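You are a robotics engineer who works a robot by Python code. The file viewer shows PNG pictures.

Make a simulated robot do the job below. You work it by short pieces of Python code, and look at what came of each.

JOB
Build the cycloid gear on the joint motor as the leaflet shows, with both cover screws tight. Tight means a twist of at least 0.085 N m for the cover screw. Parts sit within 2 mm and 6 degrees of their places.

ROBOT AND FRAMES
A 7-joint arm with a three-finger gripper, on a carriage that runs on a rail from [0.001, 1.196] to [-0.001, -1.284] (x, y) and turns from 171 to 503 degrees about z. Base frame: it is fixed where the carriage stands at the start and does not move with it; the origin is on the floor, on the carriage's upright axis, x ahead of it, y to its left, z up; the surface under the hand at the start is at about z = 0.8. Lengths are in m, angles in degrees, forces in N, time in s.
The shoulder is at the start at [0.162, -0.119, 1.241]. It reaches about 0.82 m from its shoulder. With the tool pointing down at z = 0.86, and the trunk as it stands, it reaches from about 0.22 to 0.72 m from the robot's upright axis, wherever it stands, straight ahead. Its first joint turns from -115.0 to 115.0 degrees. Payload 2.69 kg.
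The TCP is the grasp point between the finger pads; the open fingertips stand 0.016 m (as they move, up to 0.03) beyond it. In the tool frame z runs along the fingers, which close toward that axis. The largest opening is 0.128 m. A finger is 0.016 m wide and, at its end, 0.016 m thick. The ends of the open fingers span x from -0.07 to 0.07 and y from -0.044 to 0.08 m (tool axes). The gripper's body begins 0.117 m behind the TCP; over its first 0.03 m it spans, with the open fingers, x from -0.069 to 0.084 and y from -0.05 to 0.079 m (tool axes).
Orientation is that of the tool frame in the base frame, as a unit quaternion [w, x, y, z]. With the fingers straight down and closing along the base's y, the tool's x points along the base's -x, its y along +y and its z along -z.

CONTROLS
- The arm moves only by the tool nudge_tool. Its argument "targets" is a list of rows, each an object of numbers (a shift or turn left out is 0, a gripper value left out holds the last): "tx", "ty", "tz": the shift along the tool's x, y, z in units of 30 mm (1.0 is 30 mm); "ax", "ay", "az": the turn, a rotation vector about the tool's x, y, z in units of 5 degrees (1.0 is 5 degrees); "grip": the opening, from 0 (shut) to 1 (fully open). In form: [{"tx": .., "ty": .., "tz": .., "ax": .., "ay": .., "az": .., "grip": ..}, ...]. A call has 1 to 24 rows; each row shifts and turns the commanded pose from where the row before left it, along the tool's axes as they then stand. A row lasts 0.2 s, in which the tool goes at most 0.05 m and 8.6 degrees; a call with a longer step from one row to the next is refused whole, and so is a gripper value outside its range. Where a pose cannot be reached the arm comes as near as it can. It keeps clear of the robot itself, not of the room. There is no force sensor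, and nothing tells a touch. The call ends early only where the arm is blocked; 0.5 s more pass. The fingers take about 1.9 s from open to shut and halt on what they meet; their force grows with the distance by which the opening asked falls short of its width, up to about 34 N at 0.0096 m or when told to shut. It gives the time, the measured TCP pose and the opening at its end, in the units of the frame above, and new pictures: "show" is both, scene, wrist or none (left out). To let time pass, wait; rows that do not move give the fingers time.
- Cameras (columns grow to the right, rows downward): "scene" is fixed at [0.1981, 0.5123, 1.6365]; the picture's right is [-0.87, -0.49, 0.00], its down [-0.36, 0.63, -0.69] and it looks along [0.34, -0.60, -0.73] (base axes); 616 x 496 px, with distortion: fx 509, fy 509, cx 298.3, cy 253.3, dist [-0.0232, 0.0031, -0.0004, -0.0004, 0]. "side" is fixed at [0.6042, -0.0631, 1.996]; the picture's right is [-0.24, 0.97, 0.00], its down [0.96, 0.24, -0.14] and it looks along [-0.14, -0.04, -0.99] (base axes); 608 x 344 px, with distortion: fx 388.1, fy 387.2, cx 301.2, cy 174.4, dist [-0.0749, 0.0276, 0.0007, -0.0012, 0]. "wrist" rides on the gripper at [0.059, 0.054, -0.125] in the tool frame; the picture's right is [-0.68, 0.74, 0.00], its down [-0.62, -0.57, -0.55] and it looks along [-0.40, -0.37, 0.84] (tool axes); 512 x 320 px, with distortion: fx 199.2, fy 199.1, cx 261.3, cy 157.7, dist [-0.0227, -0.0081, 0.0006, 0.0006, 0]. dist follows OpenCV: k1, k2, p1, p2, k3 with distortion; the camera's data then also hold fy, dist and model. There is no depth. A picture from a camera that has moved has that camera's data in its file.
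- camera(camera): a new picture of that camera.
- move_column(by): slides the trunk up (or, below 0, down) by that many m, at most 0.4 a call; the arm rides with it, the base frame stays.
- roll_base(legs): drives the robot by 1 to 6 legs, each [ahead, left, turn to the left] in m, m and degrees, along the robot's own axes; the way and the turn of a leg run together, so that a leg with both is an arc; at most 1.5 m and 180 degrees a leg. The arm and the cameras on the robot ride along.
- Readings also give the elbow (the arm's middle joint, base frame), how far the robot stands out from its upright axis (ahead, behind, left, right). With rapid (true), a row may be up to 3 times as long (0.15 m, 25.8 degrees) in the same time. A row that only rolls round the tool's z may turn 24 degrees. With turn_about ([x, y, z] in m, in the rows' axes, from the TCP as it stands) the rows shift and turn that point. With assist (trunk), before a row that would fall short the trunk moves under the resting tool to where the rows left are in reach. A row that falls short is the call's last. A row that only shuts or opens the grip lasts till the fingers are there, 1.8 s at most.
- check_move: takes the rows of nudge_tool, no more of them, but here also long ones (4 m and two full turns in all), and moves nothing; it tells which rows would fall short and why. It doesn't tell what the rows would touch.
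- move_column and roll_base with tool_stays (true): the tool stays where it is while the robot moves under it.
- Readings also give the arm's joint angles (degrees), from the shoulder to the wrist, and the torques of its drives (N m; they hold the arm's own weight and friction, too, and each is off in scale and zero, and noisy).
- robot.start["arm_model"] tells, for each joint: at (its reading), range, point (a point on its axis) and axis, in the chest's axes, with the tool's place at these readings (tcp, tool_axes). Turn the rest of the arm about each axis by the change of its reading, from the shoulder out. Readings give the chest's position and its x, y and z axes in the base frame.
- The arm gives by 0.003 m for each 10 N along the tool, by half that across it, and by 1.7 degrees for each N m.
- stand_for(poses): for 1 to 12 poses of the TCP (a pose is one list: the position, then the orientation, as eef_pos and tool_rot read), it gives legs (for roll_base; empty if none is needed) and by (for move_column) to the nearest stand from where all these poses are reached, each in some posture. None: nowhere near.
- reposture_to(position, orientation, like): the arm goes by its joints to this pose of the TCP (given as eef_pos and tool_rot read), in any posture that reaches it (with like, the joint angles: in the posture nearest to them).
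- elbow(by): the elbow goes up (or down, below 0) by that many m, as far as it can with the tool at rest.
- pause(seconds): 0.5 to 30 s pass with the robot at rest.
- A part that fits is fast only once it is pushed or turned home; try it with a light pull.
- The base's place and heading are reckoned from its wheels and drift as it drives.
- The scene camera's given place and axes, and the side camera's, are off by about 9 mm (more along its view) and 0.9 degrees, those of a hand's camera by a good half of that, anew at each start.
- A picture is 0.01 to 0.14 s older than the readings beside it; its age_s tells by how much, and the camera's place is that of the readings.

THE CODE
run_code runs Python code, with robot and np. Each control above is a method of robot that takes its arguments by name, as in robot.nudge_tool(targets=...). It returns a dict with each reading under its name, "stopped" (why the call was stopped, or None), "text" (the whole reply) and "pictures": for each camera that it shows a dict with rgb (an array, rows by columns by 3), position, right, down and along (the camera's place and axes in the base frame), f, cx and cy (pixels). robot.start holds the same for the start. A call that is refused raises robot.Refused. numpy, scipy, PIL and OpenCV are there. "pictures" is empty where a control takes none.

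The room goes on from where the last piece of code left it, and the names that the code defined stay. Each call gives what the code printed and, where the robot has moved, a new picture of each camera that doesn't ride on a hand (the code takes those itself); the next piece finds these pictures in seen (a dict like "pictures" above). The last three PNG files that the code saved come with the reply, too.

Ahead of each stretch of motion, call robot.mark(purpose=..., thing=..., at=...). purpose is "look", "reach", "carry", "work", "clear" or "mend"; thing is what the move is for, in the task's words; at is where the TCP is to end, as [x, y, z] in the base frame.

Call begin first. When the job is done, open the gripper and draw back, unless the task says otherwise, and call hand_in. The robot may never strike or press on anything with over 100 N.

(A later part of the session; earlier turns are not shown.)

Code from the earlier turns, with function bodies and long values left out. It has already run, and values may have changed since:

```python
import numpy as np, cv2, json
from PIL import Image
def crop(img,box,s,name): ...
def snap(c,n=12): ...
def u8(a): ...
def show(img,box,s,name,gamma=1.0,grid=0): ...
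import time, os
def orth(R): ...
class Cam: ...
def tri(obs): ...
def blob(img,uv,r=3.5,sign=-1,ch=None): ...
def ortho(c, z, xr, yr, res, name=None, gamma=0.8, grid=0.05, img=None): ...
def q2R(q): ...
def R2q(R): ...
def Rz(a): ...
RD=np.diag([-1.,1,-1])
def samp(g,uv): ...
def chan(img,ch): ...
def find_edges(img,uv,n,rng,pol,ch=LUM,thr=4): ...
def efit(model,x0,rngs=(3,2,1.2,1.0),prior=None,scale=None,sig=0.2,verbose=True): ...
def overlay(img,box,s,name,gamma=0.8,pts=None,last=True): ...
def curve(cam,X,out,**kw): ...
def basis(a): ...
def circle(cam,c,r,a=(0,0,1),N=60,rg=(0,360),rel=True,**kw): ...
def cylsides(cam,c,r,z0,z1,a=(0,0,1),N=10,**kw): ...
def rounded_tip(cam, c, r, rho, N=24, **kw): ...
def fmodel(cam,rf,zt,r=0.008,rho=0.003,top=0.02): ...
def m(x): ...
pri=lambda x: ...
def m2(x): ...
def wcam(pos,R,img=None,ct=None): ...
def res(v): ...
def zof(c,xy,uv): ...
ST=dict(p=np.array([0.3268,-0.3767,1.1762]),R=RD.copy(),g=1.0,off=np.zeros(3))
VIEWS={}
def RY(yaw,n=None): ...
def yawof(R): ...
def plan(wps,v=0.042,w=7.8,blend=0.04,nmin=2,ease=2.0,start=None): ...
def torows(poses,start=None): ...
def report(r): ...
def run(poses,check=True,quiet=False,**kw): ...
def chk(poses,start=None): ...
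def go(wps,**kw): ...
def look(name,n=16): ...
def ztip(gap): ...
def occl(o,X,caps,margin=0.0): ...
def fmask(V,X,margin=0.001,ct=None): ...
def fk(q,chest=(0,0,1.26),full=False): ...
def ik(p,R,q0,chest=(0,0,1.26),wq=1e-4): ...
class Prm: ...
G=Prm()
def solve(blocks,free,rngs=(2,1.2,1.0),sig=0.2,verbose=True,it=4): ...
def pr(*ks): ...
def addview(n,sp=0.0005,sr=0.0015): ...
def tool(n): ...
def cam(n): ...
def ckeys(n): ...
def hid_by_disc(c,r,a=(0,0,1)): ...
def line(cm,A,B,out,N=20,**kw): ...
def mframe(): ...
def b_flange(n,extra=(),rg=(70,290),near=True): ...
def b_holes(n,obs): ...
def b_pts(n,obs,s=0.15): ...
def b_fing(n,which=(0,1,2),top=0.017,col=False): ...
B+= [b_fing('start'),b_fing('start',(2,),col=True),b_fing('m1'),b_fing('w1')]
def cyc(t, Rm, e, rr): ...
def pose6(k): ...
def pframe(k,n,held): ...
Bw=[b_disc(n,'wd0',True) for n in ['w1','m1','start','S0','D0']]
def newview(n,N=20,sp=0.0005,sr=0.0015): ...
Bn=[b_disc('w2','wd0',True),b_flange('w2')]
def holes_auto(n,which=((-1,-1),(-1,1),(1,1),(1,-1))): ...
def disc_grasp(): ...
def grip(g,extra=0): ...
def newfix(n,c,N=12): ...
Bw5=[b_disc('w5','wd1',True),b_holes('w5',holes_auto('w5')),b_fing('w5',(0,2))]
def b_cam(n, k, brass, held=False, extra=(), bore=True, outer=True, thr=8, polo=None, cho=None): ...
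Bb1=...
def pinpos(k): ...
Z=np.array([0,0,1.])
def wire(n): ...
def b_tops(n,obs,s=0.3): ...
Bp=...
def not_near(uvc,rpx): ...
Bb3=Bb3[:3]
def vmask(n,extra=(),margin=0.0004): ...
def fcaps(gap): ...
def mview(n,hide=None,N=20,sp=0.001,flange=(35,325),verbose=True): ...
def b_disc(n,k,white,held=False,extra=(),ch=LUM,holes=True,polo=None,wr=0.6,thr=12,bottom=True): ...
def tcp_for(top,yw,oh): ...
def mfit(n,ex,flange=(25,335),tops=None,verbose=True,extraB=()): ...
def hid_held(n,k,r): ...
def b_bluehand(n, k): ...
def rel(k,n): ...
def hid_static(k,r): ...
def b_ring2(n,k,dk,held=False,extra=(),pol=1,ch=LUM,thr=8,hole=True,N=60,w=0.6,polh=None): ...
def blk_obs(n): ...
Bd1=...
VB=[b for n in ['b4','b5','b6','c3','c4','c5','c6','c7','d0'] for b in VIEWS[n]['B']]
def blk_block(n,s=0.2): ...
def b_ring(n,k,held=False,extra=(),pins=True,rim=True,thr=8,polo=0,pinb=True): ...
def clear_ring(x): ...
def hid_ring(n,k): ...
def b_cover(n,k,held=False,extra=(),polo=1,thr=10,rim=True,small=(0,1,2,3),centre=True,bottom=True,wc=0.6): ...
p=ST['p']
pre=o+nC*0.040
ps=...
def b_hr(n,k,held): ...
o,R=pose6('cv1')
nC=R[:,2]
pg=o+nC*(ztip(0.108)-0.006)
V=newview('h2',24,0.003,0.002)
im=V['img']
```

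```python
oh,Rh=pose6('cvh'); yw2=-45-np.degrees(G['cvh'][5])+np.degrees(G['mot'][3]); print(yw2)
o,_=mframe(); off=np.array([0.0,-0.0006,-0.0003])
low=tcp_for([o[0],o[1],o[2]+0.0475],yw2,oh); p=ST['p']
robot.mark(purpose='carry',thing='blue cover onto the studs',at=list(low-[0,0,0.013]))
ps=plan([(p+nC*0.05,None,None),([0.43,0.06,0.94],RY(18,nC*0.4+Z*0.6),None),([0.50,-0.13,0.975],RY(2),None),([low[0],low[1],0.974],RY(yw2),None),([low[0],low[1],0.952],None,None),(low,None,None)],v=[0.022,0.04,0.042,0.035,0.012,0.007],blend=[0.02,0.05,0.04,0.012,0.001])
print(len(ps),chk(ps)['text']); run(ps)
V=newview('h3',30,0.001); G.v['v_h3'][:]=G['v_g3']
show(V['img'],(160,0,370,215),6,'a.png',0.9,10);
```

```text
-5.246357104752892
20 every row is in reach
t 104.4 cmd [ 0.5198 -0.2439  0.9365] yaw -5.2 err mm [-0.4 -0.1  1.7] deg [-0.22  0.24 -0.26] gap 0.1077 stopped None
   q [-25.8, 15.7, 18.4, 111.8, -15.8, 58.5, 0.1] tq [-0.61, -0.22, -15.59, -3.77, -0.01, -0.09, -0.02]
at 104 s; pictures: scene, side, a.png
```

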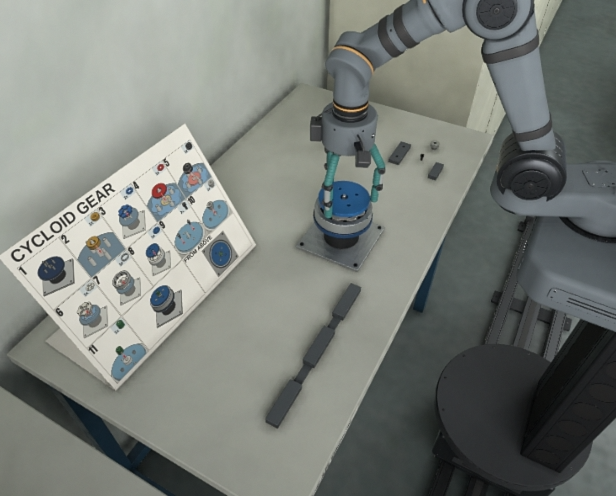

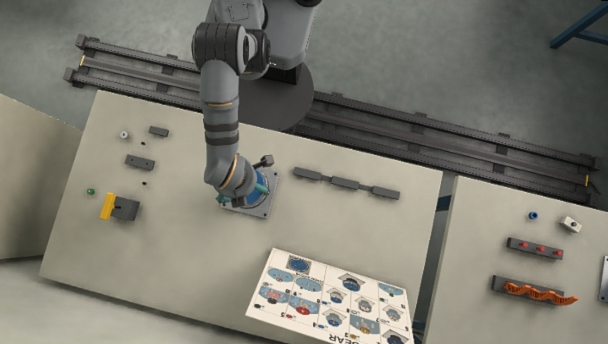

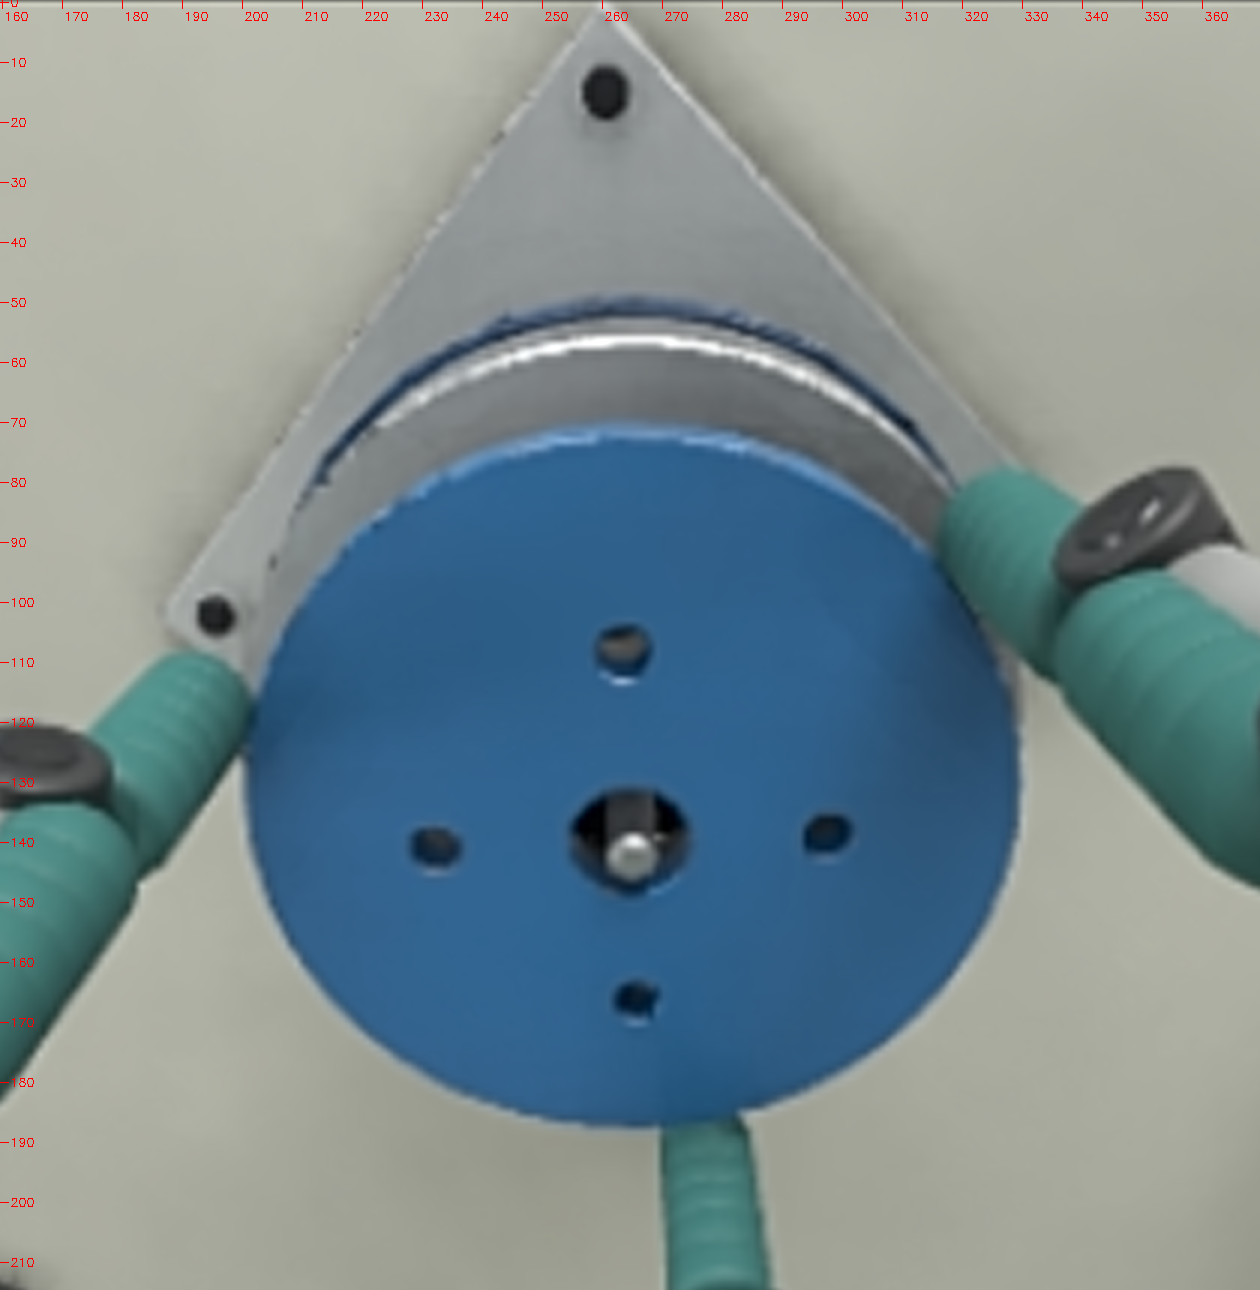

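```python
G.add('prt',[0.0046,0.0028,0.0035],[0.0005,0.0005,0.0005])
def b_topc(n,ks,extra=(),thr=15):
    def fn(G):
        cm=cam(n); h=G['pin']; r=G['prt']; L=[]
        for k in ks:
            L.append(circle(cm,pinpos(k)+Z*(h[4] if k=='sh' else h[2] if k[0]=='s' else h[1]),r[2] if k=='sh' else r[1] if k[0]=='s' else r[0],N=20,pol=-1,thr=thr,w=0.5,rmax=1.5,mask=vmask(n,extra)))
        return L
    return (ckeys(n)+['mot','pin','prt'],fn)
Bt=[b_topc(n,['sh','s++','s--','t-+','t+-']) for n in ['m1','c5','c6','c7','d0']]+[b_topc('c4',['sh','s++','s--','t-+','t+-']),b_topc('b4',['sh','s++','s--']),b_topc('b6',['sh','s++','s--']),b_topc('d5',['sh','t-+']),b_topc('d6',['sh','t-+']),b_topc('e3',['s++','t+-']),b_topc('e4',['sh','s++']),b_topc('e5',['sh','s++']),b_topc('b3',['s++','t-+']),b_topc('c3',['sh'])]
G.add('pl',[0.075,0.0],[0.002,0.002])
def b_plate(n,sides=(0,1,2,3),extra=()):
    def fn(G):
        cm=cam(n); o,R=mframe(); h=G['pl'][0]; zc=-G['mdim'][1]+G['pl'][1]; L=[]
        for j in sides:
            e=R@np.array([np.cos(j*np.pi/2),np.sin(j*np.pi/2),0]); t=np.cross(Z,e); c=o+h*e+Z*zc
            if (cm.p-c)@e>-0.002: continue
            L.append(line(cm,c-0.068*t,c+0.068*t,e,N=24,pol=0,thr=8,w=0.3,mask=vmask(n,list(extra)+[hid_by_disc(o,0.066),hid_by_disc(o+Z*0.026,0.063),hid_by_disc(o-Z*0.03,0.04)])))
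        return L
    return (ckeys(n)+['mot','mdim','pl'],fn)
later=['d4','d5','d6','e3','e4','e5']
ALL=B+Bw+Bn+Bw5+Bb1+Bb3+Bp[1:]+VB+Bd1+[b for n in later for b in VIEWS[n]['B']]+Bt
fr=['he','mot','mdim','pin','prt','bd1','p_blk1','p_blk2','fing','zt_start','zt_m1','zt_w1','zt_w5','zt_b1','zt_d1','cS','cD']+['v_'+n for n in ['start','m1','w1','w2','w5','b1','b3','b4','b5','b6','c3','c4','c5','c6','c7','d0','d1']+later]
t0=time.time(); solve(ALL,fr,rngs=(1.2,1),verbose=False,it=3); print(time.time()-t0)
pr('he','mot','mdim','pin','prt','bd1')
overlay(VIEWS['c6']['img'],(225,105,305,180),12,'a.png')
im=VIEWS['h3']['img']
G.add('cvh3',G['cvh'],[.002,.002,.002,.01,.01,.1])
solve([b_cover('h3','cvh3',True,polo=0,centre=False)],['cvh3'],rngs=(2,1.2,1)); pr('cvh','cvh3')
def b_flnear(n,extra=(),rg=(-25,25)):
    def fn(G):
        cm=cam(n); o,R=mframe(); d=G['mdim']
        return [circle(cm,o-[0,0,d[3]*0.9],d[0],N=24,rg=rg,pol=1,mask=vmask(n,extra),w=0.3,thr=15)]
    return (ckeys(n)+['mot','mdim'],fn)
Bh3=[b_holes('h3',{(-1,1):blob(im,(260.5,15),6),(-1,-1):blob(im,(195.5,102.3),4.7)}),b_topc('h3',['sh']),b_flange('h3',rg=(35,48),near=False),b_flange('h3',rg=(312,325),near=False)]
bo=blk_obs('h3'); print(bo)
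if bo: Bh3.append(b_pts('h3',bo,0.3))
solve(Bh3,['v_h3'],rngs=(2,1.2,1)); pr('v_h3'); rel('cvh3','h3')
overlay(im,(185,40,345,195),8,'b.png',pts=wire('h3'));
```

```text
12.101847410202026
   he [-3.69  3.55 -4.5   4.5   0.24  2.99] +- [0.08 0.19 0.2  0.53 0.43 0.33]
   mot [ 519.95 -244.37  872.52   -1.89] +- [0.06 0.09 0.12 0.41]
   mdim [63.36 65.34 64.91  8.8 ] +- [0.03 0.08 0.03 0.23]
   pin [27.51 25.29 35.92 24.5  53.03] +- [0.03 0.11 0.11 3.   0.12]
   prt [4.61 2.86 3.34] +- [0.03 0.02 0.03]
   bd1 [ 522.19 -244.61  883.62   -3.12   -2.34  779.77] +- [0.08 0.1  0.14 2.71 2.81 1.23]
blocks n:med px 157:0.11
   cvh [   0.14    0.02  -16.32    2.42   -7.87 -695.68] +- 
   cvh3 [  -0.     -0.07  -16.25    4.47   -7.92 -700.33] +- [0.08 0.07 0.15 3.1  2.97 2.44]
{}
blocks n:med px 4:0.11 20:0.14 70:0.10 70:0.19
   v_h3 [-0.04 -0.52  0.63 -0.32  2.24 -2.23] +- [0.08 0.08 0.21 0.93 0.95 0.91]
cvh3 top - motor mm [-0.22 -0.1  48.35] yaw -45.39 tilt [-0.35 -0.19]
at 104 s; pictures: a.png, b.png
```

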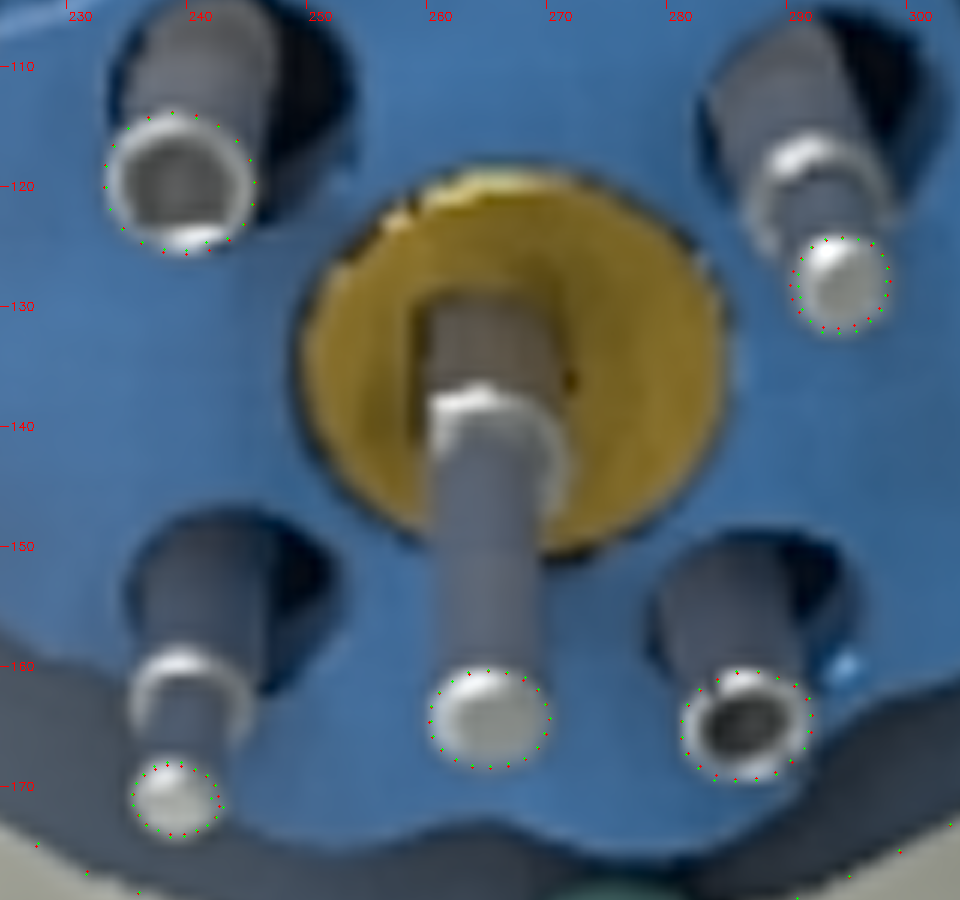

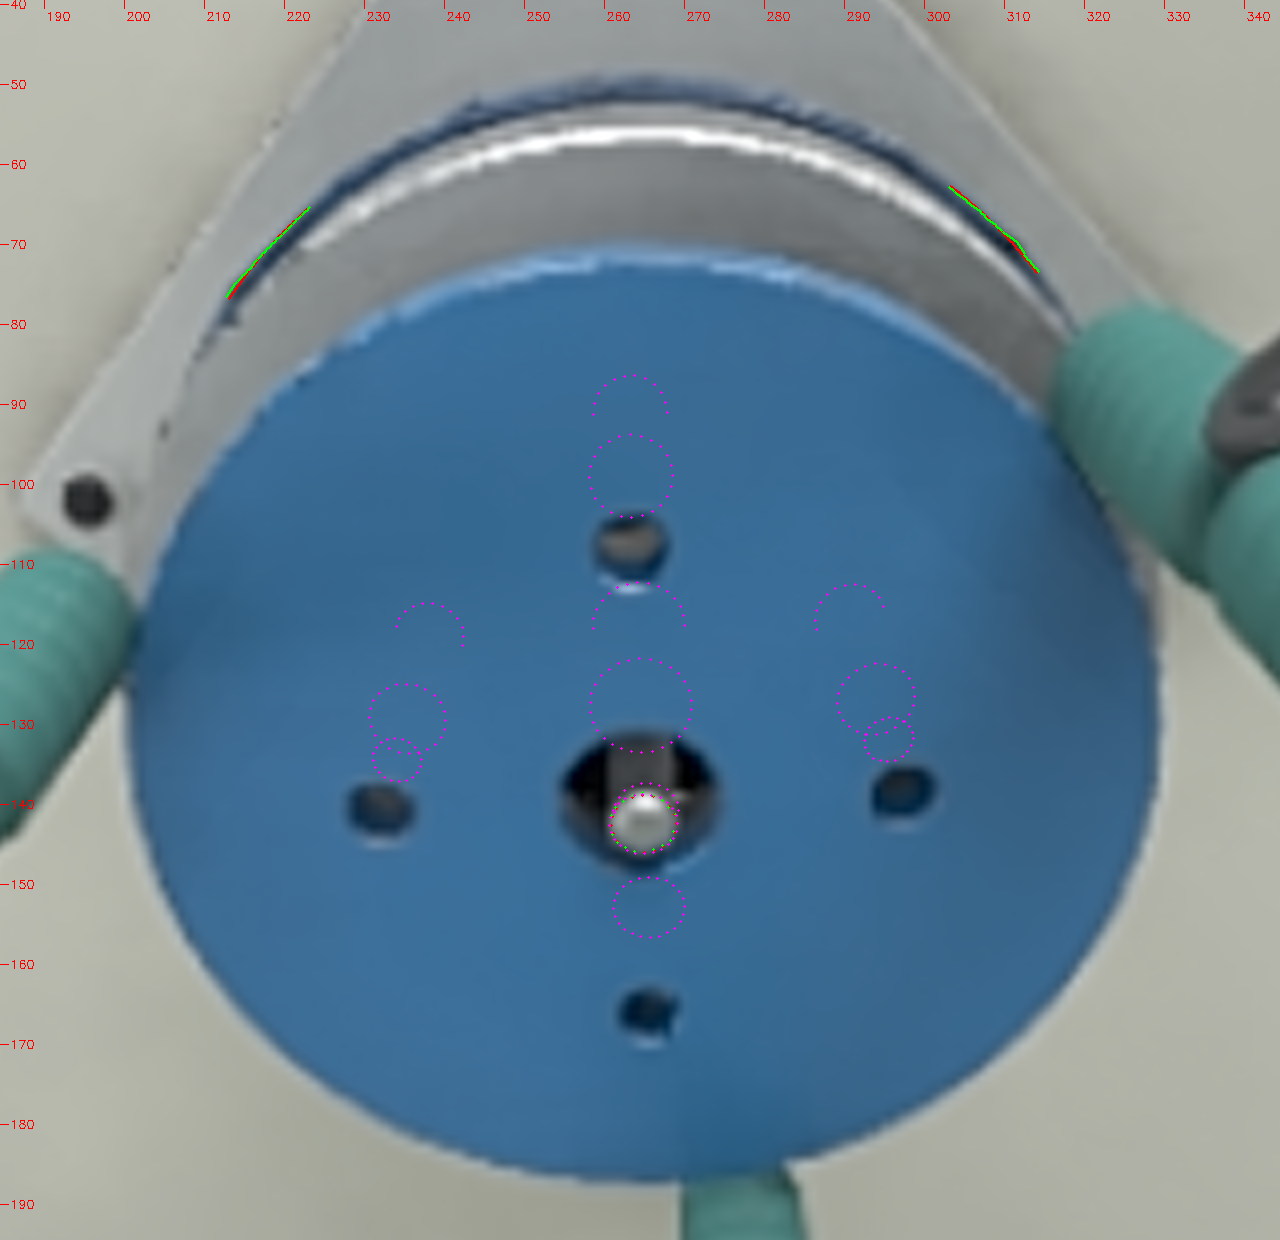

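```python
p=ST['p']+[0.0002,0.0001,0]
go([(p-[0,0,0.002],RY(yawof(ST['R'])+0.35),None),(p-[0,0,0.0142],None,None)],v=[0.0015,0.0025],blend=0.0005,ease=1)
V=newview('h4',30,0.001); G.v['v_h4'][:]=G['v_h3']; G.v['v_h4'][2]=0; im=V['img']
G.add('cvh4',G['cvh3'],[.002,.002,.002,.02,.02,.1])
solve([b_cover('h4','cvh4',True,polo=0,centre=False,small=(0,2) if False else ())],['cvh4'],rngs=(2,1.2,1)); pr('cvh4')
Bh4=[b_holes('h4',holes_auto('h4',[(-1,1)])),b_topc('h4',['sh','s++','s--']),b_flange('h4',rg=(35,48),near=False),b_flange('h4',rg=(312,325),near=False)]
solve(Bh4,['v_h4'],rngs=(2,1.2,1)); pr('v_h4'); rel('cvh4','h4')
show(im,(185,40,345,195),8,'a.png',0.8,10);
```

```text
t 106.3 cmd [ 0.52   -0.2438  0.9223] yaw -4.9 err mm [-0.2 -0.6  1.7] deg [-0.22  0.24  0.08] gap 0.1077 stopped None
   q [-26.0, 16.0, 20.0, 113.3, -14.7, 54.7, 0.7] tq [-0.63, -0.44, -15.33, -3.61, -0.1, -0.17, -0.06]
blocks n:med px 89:0.19
   cvh4 [   0.81   -0.63  -16.     19.36   12.22 -697.88] +- [ 0.13  0.13  0.25  5.67  5.33 94.09]
blocks n:med px 2:0.03 59:0.17 70:0.22 70:0.23
   v_h4 [-0.26 -0.78  0.27 -0.76  0.47  0.11] +- [0.07 0.07 0.17 1.04 1.04 1.06]
cvh4 top - motor mm [ 0.56 -0.9  34.04] yaw -44.76 tilt [ 0.63 -1.12]
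at 106 s; pictures: scene, side, a.png
```

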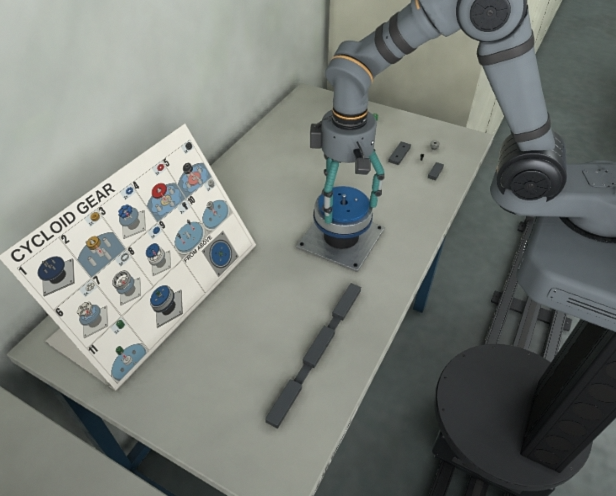

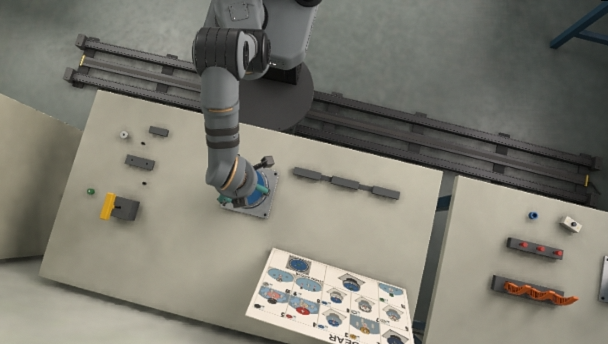

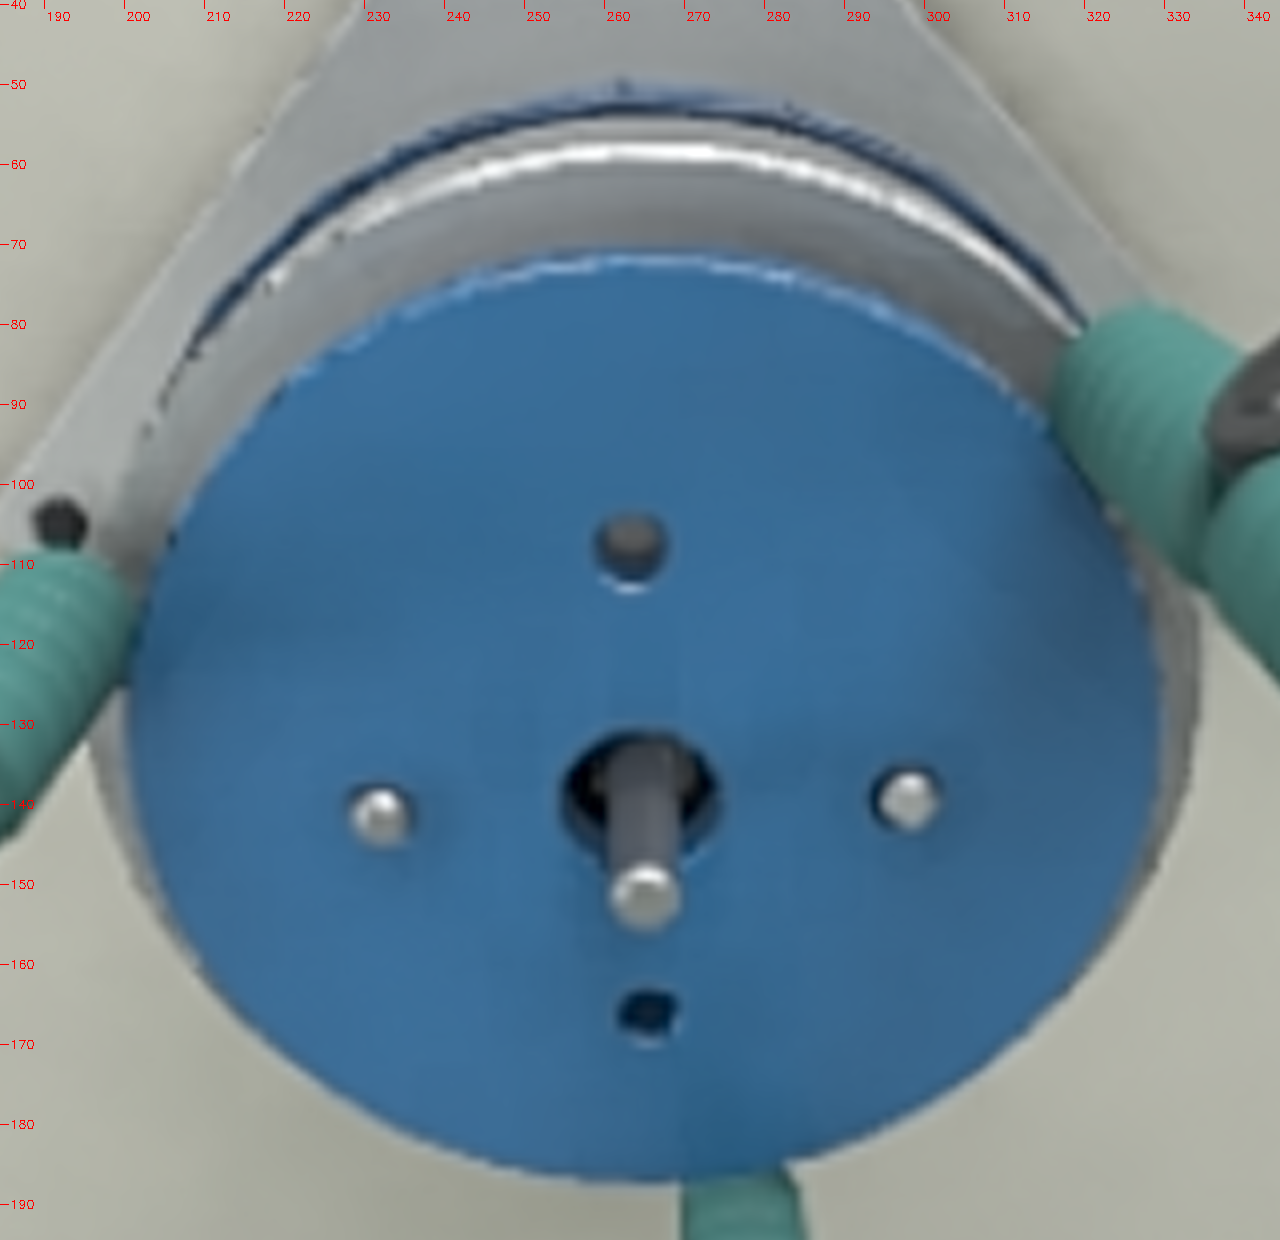

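```python
robot.mark(purpose='clear',thing='blue cover',at=[float(ST['p'][0]),float(ST['p'][1]),0.97])
grip(0.92)
V=newview('h5',30,0.001); G.v['v_h5'][:]=G['v_h4']; im=V['img']
Bh5=[b_holes('h5',holes_auto('h5',[(-1,1)])),b_topc('h5',['sh','s++','s--']),b_flange('h5',rg=(35,48),near=False),b_flange('h5',rg=(312,325),near=False)]
solve(Bh5,['v_h5'],rngs=(2,1.2,1)); pr('v_h5')
G.add('cv2',np.r_[mframe()[0]+[0,0,0.034],0,0,np.radians(45)],[.002,.002,.003,.003,.003,.1])
solve([b_cover('h5','cv2',polo=0,centre=False,small=(1,3),bottom=False)],['cv2'],rngs=(2,1.2,1)); print((G['cv2'][:3]-mframe()[0])*1000,np.degrees(G['cv2'][3:]))
G.add('sd',[0.005,0.007,0.0027,0.021],[0.001,0.002,0.001,0.003]) # head r, head h, shank r, whole length
G.add('sc1',[0.5805,-0.569,0.819],[.01,.01,.005]); G.add('sc2',[0.4595,-0.611,0.819],[.01,.01,.005])
def b_screw(n,k,held=False,extra=(),shank=True,thr=15,pol=1):
    def fn(G):
        cm=cam(n); d=G['sd']; mk=vmask(n,extra); o=G[k][:3].copy(); a=Z
        if len(G[k])>3: a=np.array([G[k][3],G[k][4],1.]); a/=np.linalg.norm(a)
        if held: p,Rt=tool(n); Rt=Rt@RD; o=p+Rt@o; a=Rt@a
        kw=dict(pol=pol,thr=thr,w=0.7)
        L=[circle(cm,o-a*0.0003,d[0],a,N=18,rg=(95,265),mask=mk,**kw)]+cylsides(cm,o,d[0],-d[1]+0.001,-0.001,a,N=5,mask=mk,**kw)
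        L+=[circle(cm,o-a*(d[1]-0.0002),d[0],a,N=6,rg=r,mask=mk,**kw) for r in ((45,85),(-85,-45))]
        if shank:
            m2=lambda X:mk(X)&hid_by_disc(o-a*d[1],d[0]+0.0008,a)(cm,X)
            L+=cylsides(cm,o,d[2],-d[3]+0.001,-d[1],a,N=10,mask=m2,**kw)+[circle(cm,o-a*(d[3]-0.0003),d[2],a,N=9,rg=(-80,80),mask=m2,**kw)]
        return L
    return (ckeys(n)+[k,'sd'],fn)
im=VIEWS['e1']['img']
solve([b_holes('e1',{(-1,-1):blob(im,(354.7,101),7)}),b_pts('e1',{'blk1':blob(im,(97.8,214.6),4.5),'blk2':blob(im,(130.3,208.3),4.5)},0.2),b_ring('e1','rg0',pins=False,extra=[]),b_flange('e1',rg=(70,130),near=False)],['v_e1'],rngs=(2,1.2,1)); pr('v_e1')
Bs=[b_screw(n,'sc1') for n in ('d1','d2','m1','c7','d0')]+[b_screw(n,'sc2') for n in ('e1','m1','c7','d0','b3')]
solve(Bs,['sc1','sc2'],rngs=(4,3,2)); solve(Bs,['sc1','sc2','sd'],rngs=(2,1.2,1)); pr('sc1','sc2','sd')
o1=overlay(VIEWS['d1']['img'],(116,125,146,155),22,None,0.5); o2=overlay(VIEWS['e1']['img'],(62,162,92,192),22,None,0.5); Image.fromarray(np.hstack([o1,o2])).save('a.png')
show(VIEWS['b3']['img'],(375,190,470,285),10,'b.png',0.8,10); show(VIEWS['m1']['img'],(205,230,275,320),10,'c.png',0.8,10);
```

```text
t 106.9 cmd [ 0.52   -0.2438  0.9223] yaw -4.9 err mm [-0.1 -0.5  1.7] deg [-0.22  0.24  0.08] gap 0.1179 stopped None
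   q [-26.0, 16.0, 20.0, 113.3, -14.7, 54.6, 0.7] tq [0.24, -0.59, -14.38, -3.64, -0.06, 0.01, -0.04]
blocks n:med px 2:0.02 59:0.14 70:0.16 70:0.21
   v_h5 [-0.13 -0.79  0.28 -0.59  0.72  0.02] +- [0.06 0.06 0.16 1.02 1.03 1.05]
blocks n:med px 100:0.14
[-0.2324 -0.0368 34.2217] [ 0.0272 -0.009  44.4394]
blocks n:med px 2:0.23 4:0.11 68:0.12 66:0.15
   v_e1 [-0.86 -0.74 -0.19 -1.34  3.13  0.38] +- [0.1  0.1  0.14 0.6  0.62 0.73]
blocks n:med px 55:0.37 51:0.35 65:0.28 65:0.34 65:0.35 65:0.50 65:0.36 65:0.46 65:0.38 65:0.51
blocks n:med px 59:0.15 59:0.15 65:0.13 63:0.22 63:0.14 63:0.07 64:0.15 65:0.19 65:0.16 65:0.20
   sc1 [ 580.33 -568.36  815.03] +- [0.05 0.12 0.14]
   sc2 [ 459.47 -609.19  815.17] +- [0.05 0.19 0.15]
   sd [ 4.67  5.62  2.73 16.73] +- [0.04 0.15 0.04 0.12]
at 107 s; pictures: scene, side, a.png, b.png, c.png
```

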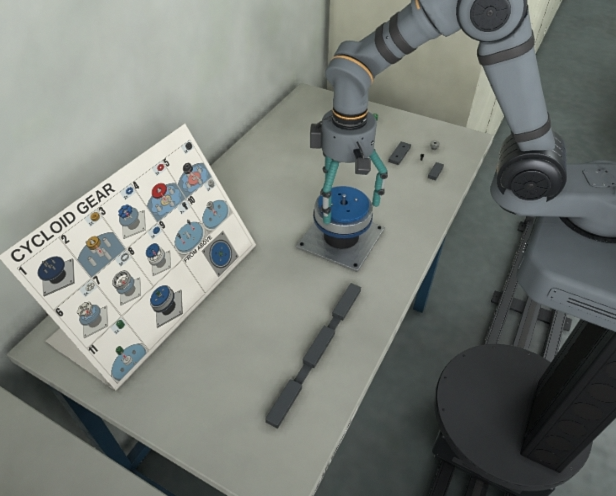

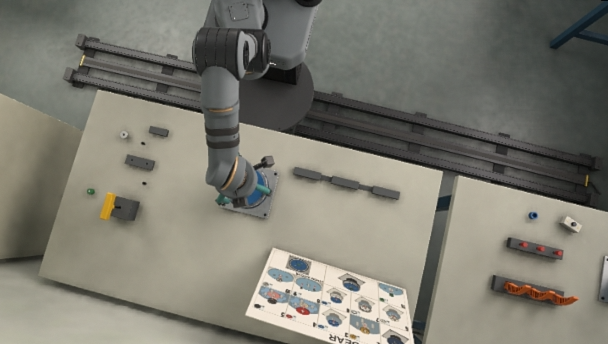

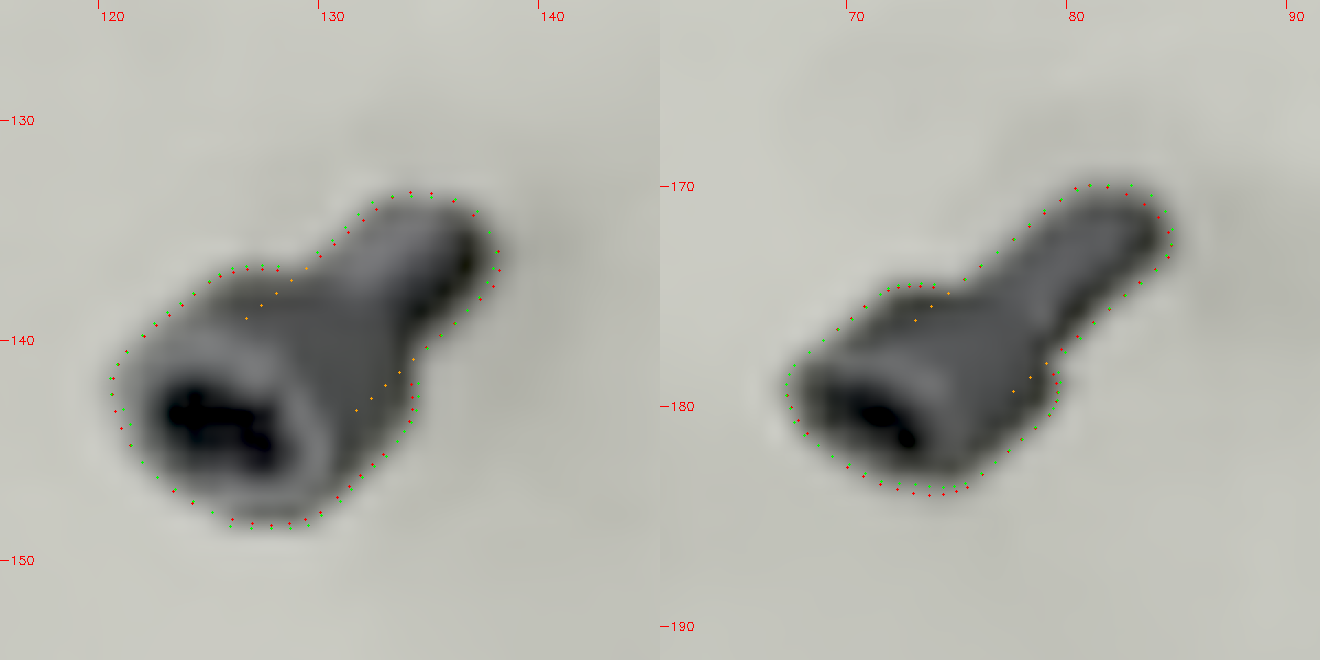

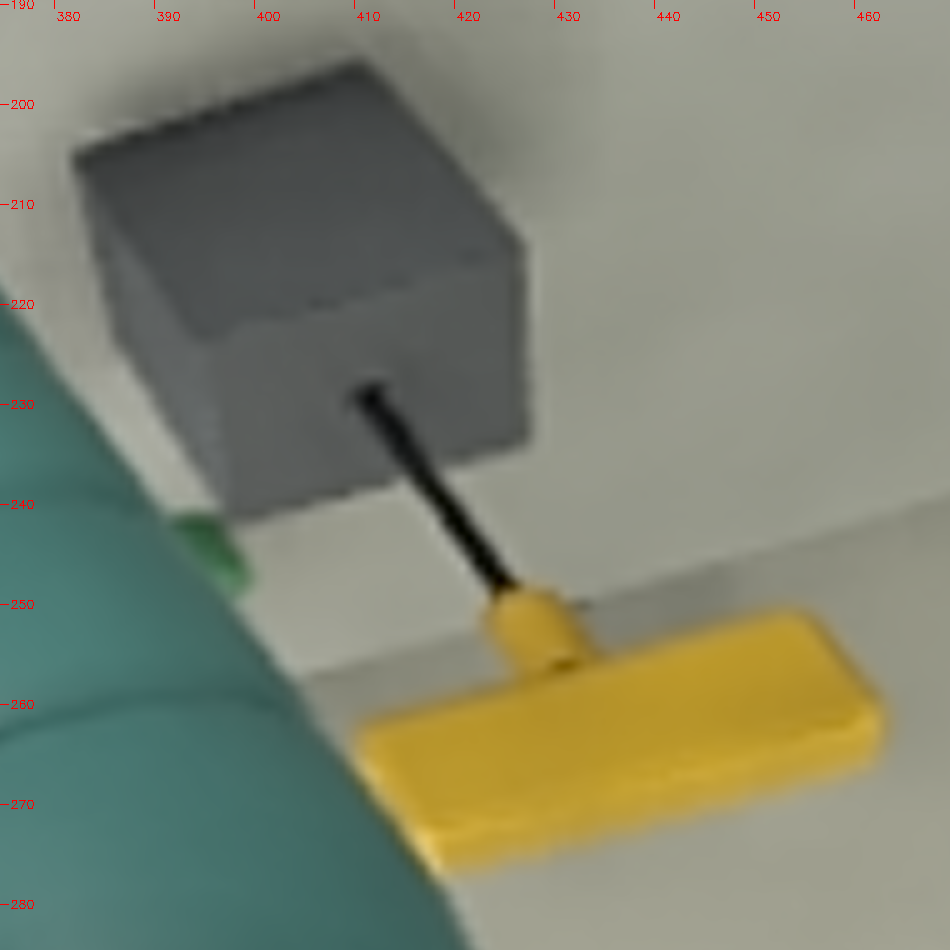

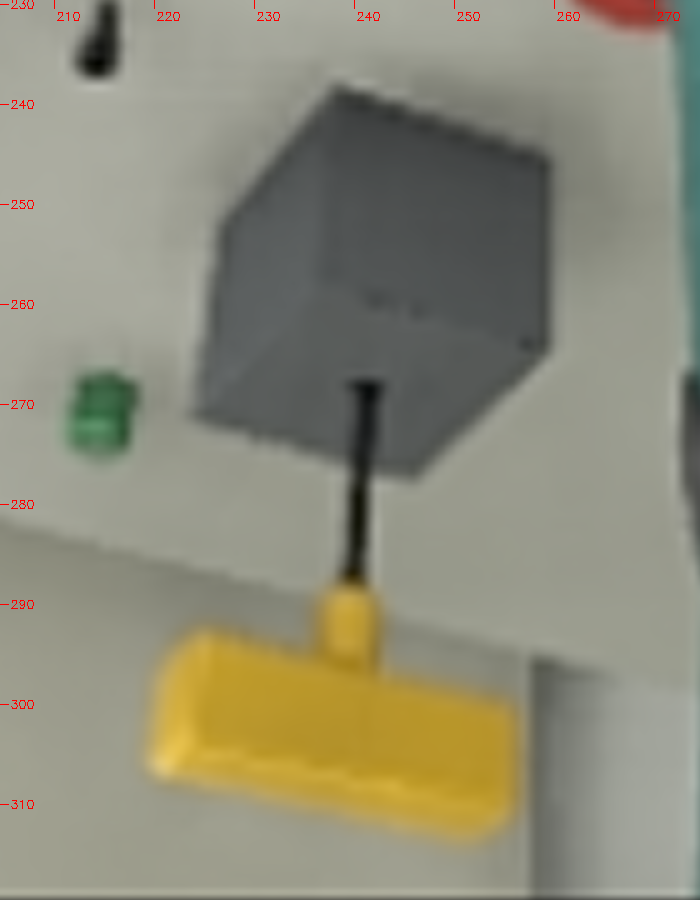

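```python
kp=[tri([(cam('b3'),a),(cam('m1'),b),(cam('S0'),c),(cam('D0'),d)]) for a,b,c,d in [((411.3,228.8),(241,267.8),(349.7,123.3),(119.3,207))]]
print('key hole',kp, 'handle top',zof(cam('S0'),kp[0][:2],(351.8,95.5)),'neck bottom',zof(cam('m1'),kp[0][:2],(239.6,289.5)))
p=ST['p']; s=G['sc1']; off=np.array([-0.0004,-0.0008,-0.0002])
pre=np.array([s[0],s[1],0.8485])-off
ps=plan([(p+[0,0,0.048],None,0.86),([0.565,-0.50,0.955],RY(58),0.25),(pre+[0,0,0.04],RY(75),0.18),(pre,None,0.175)],v=[0.018,0.042,0.03,0.012],blend=[0.012,0.05,0.015])
print(len(ps),chk(ps)['text'])
robot.mark(purpose='reach',thing='first cover screw',at=[s[0],s[1],0.839])
run(ps)
V=newview('i1',30,0.002,0.002); im=V['img']
G.add('sc1b',G['sc1'],[.005,.005,.0004])
solve([b_screw('i1','sc1b')],['sc1b'],rngs=(3,2,1.2,1)); pr('sc1','sc1b'); print((G['sc1b']-ST['p'])*1000)
overlay(im,(240,105,290,155),20,'a.png',0.5); show(im,(0,0,512,320),3,'b.png',0.9,20);
```

```text
key hole [array([ 0.669 , -0.6056,  0.8463])] handle top (np.float64(0.9302), np.float64(0.08454991054185747)) neck bottom (np.float64(0.8926000000000001), np.float64(0.3152698744036892))
19 every row is in reach
t 111.0 cmd [ 0.5807 -0.5676  0.8487] yaw 75.0 err mm [-1.2  0.4  3.3] deg [-0.21  0.27  0.3 ] gap 0.0222 stopped None
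   q [15.5, 7.4, 40.9, 95.3, -14.0, 51.3, -111.2] tq [-0.65, -0.25, -19.77, -3.24, -0.08, -0.11, 0.0]
blocks n:med px 49:0.07
   sc1 [ 580.33 -568.36  815.03] +- 
   sc1b [ 581.61 -567.07  815.07] +- [0.17 0.12 0.38]
[  0.8868   0.4985 -33.6297]
at 111 s; pictures: scene, side, a.png, b.png
```

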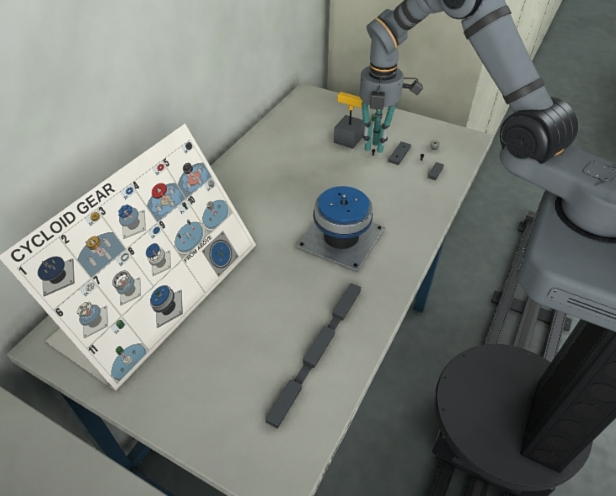

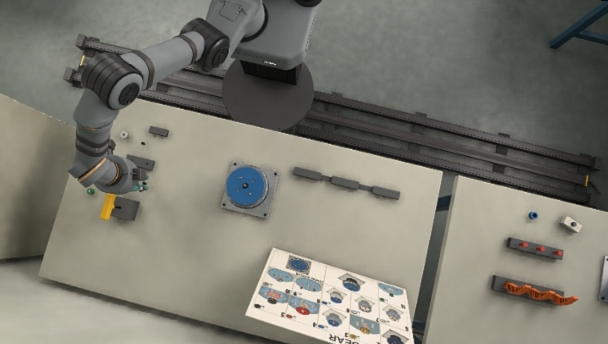

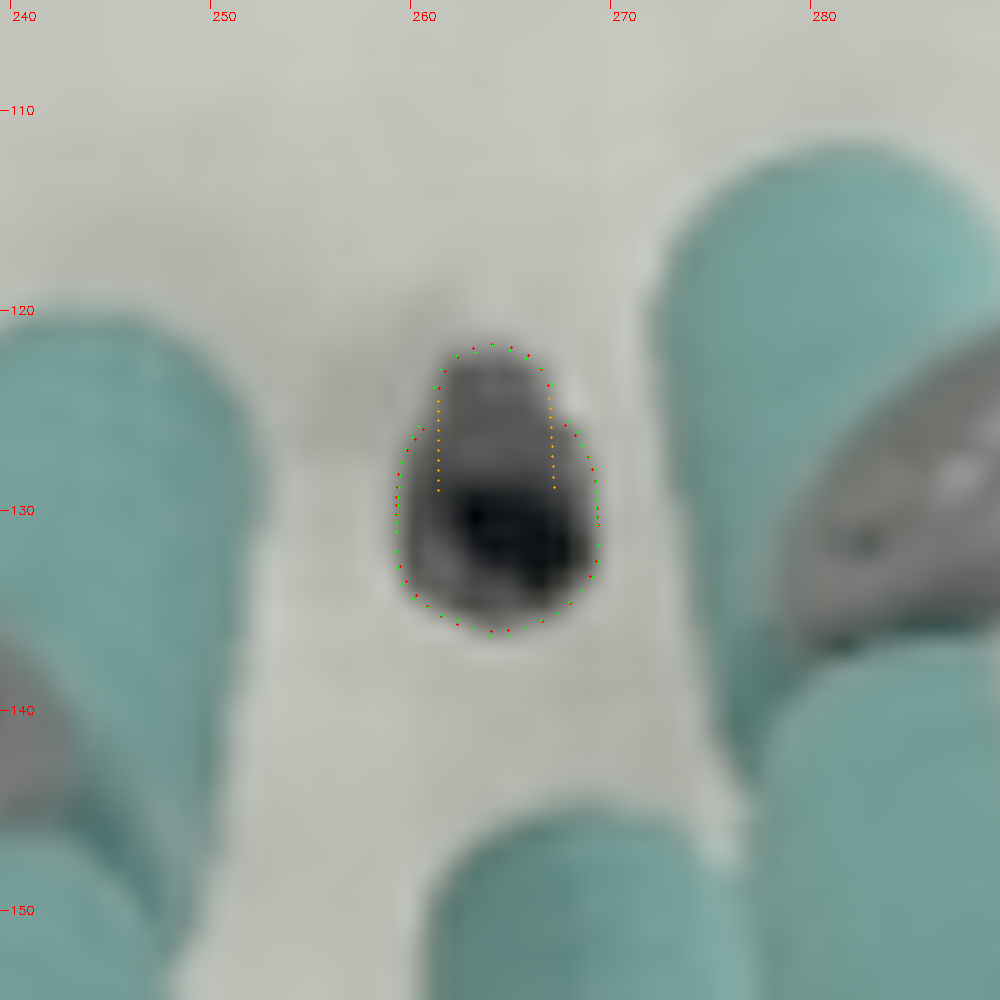

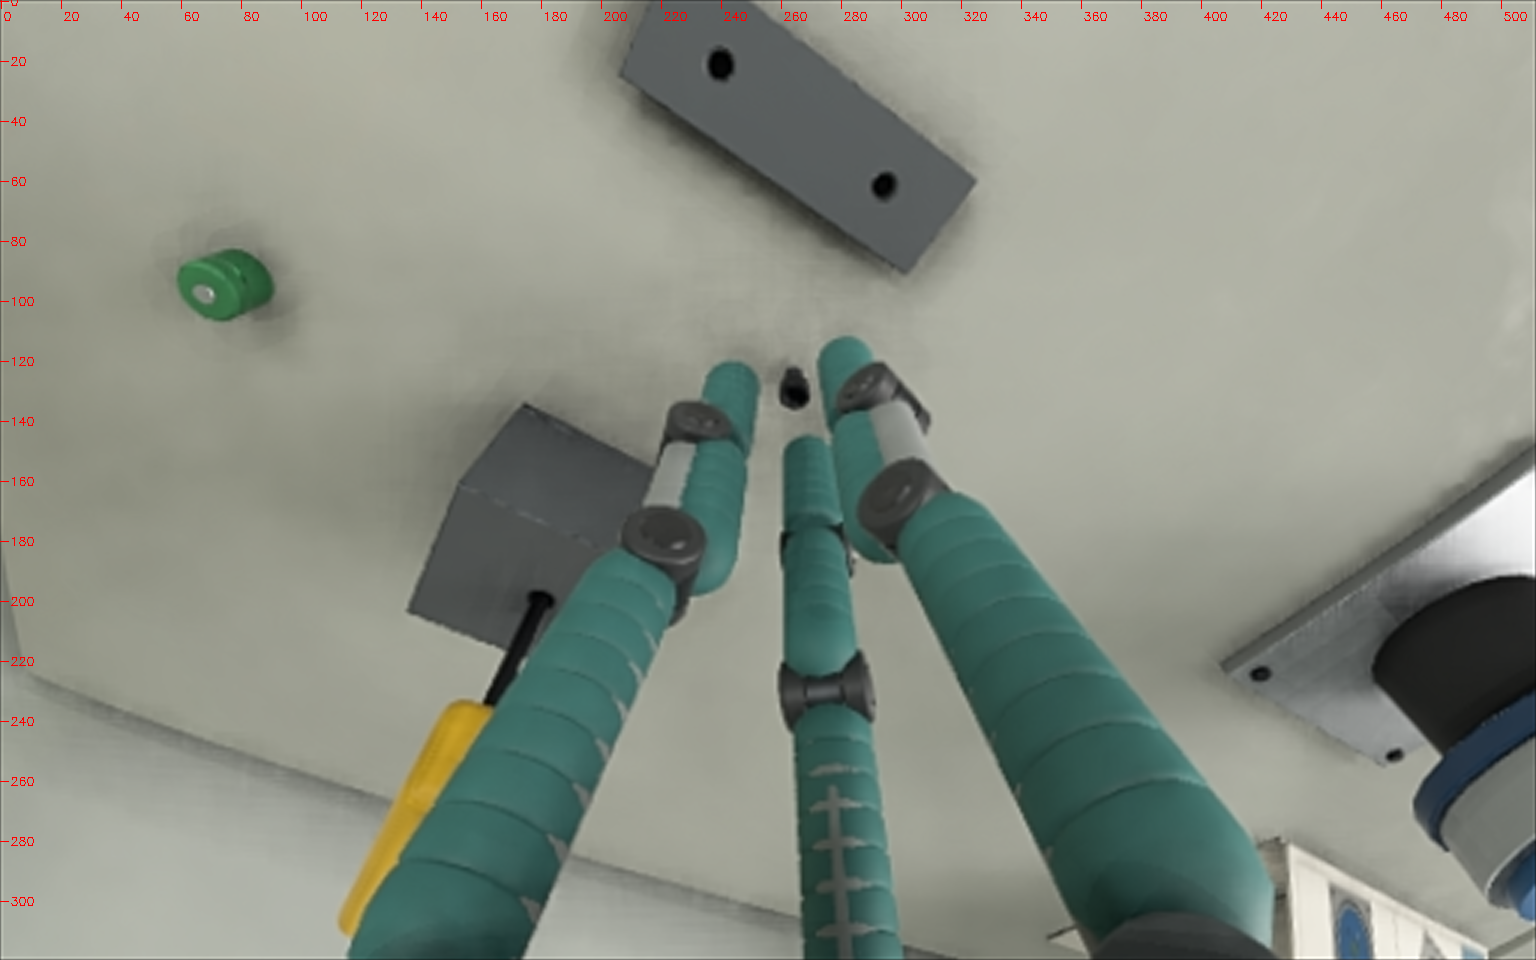

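```python
im=VIEWS['i1']['img']
Bi=[b_pts('i1',{'blk1':blob(im,(240,20.8),7),'blk2':blob(im,(294.4,61.2),6.3)},0.2),b_holes('i1',{(-1,-1):blob(im,(420,224.3),5)} if False else {(1,-1):blob(im,(420,224.3),5)}),b_screw('i1','sc1')]
print(cam('i1').proj(mframe()[0]+[0.065,-0.065,-0.0653]))
solve(Bi,['v_i1'],rngs=(3,2,1.2,1)); pr('v_i1'); d=G['sc1']-tool('i1')[0]; print(d*1000)
G.add('sc1b',G['sc1'],[.005,.005,.0002]); solve([b_screw('i1','sc1b')],['sc1b'],rngs=(1.2,1)); d=G['sc1b']-tool('i1')[0]; print(d*1000)
assert np.hypot(d[0],d[1])<0.002
tz=d[2]-0.0044+ztip(0.0092)
p=ST['p']+[d[0],d[1],tz]
go([(p+[0,0,0.004],None,0.15),(p,None,0.135)],v=0.003,blend=0.001,ease=1)
V=newview('i2',30,0.002,0.002); im=V['img']; G.v['v_i2'][:]=G['v_i1']; G.mu['v_i2'][3:]=G['v_i1'][3:]; G.sd['v_i2'][3:]=0.001
cm=cam('i2')
solve([b_pts('i2',{k:blob(im,cm.proj(G['p_'+k]),7) for k in ('blk1','blk2')},0.2),b_screw('i2','sc1b')],['v_i2'],rngs=(2,1.2,1)); pr('v_i2'); print((G['sc1b']-tool('i2')[0])*1000)
overlay(im,(240,105,290,155),20,'a.png',0.5);
```

```text
[420.826  223.4483]
blocks n:med px 4:0.12 2:0.03 49:0.05
   v_i1 [-1.63 -1.56  0.89 -0.13  0.35  2.55] +- [0.11 0.06 0.23 0.9  1.95 0.51]
[  1.2252   0.7572 -34.5571]
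blocks n:med px 49:0.06
[  1.2332   0.7472 -34.5346]
t 112.8 cmd [ 0.582  -0.5668  0.8379] yaw 75.0 err mm [-1.1 -0.3  2. ] deg [ 0.07 -0.09  0.3 ] gap 0.017 stopped None
   q [15.5, 7.5, 42.1, 95.9, -12.7, 48.7, -111.0] tq [0.05, -0.41, -19.58, -3.2, -0.09, 0.0, -0.07]
blocks n:med px 4:0.15 38:0.12
   v_i2 [-1.59 -1.66  0.42 -0.15  0.36  3.1 ] +- [0.09 0.08 0.23 1.   0.99 0.84]
[ -0.0322   0.1051 -23.3042]
at 113 s; pictures: scene, side, a.png
```

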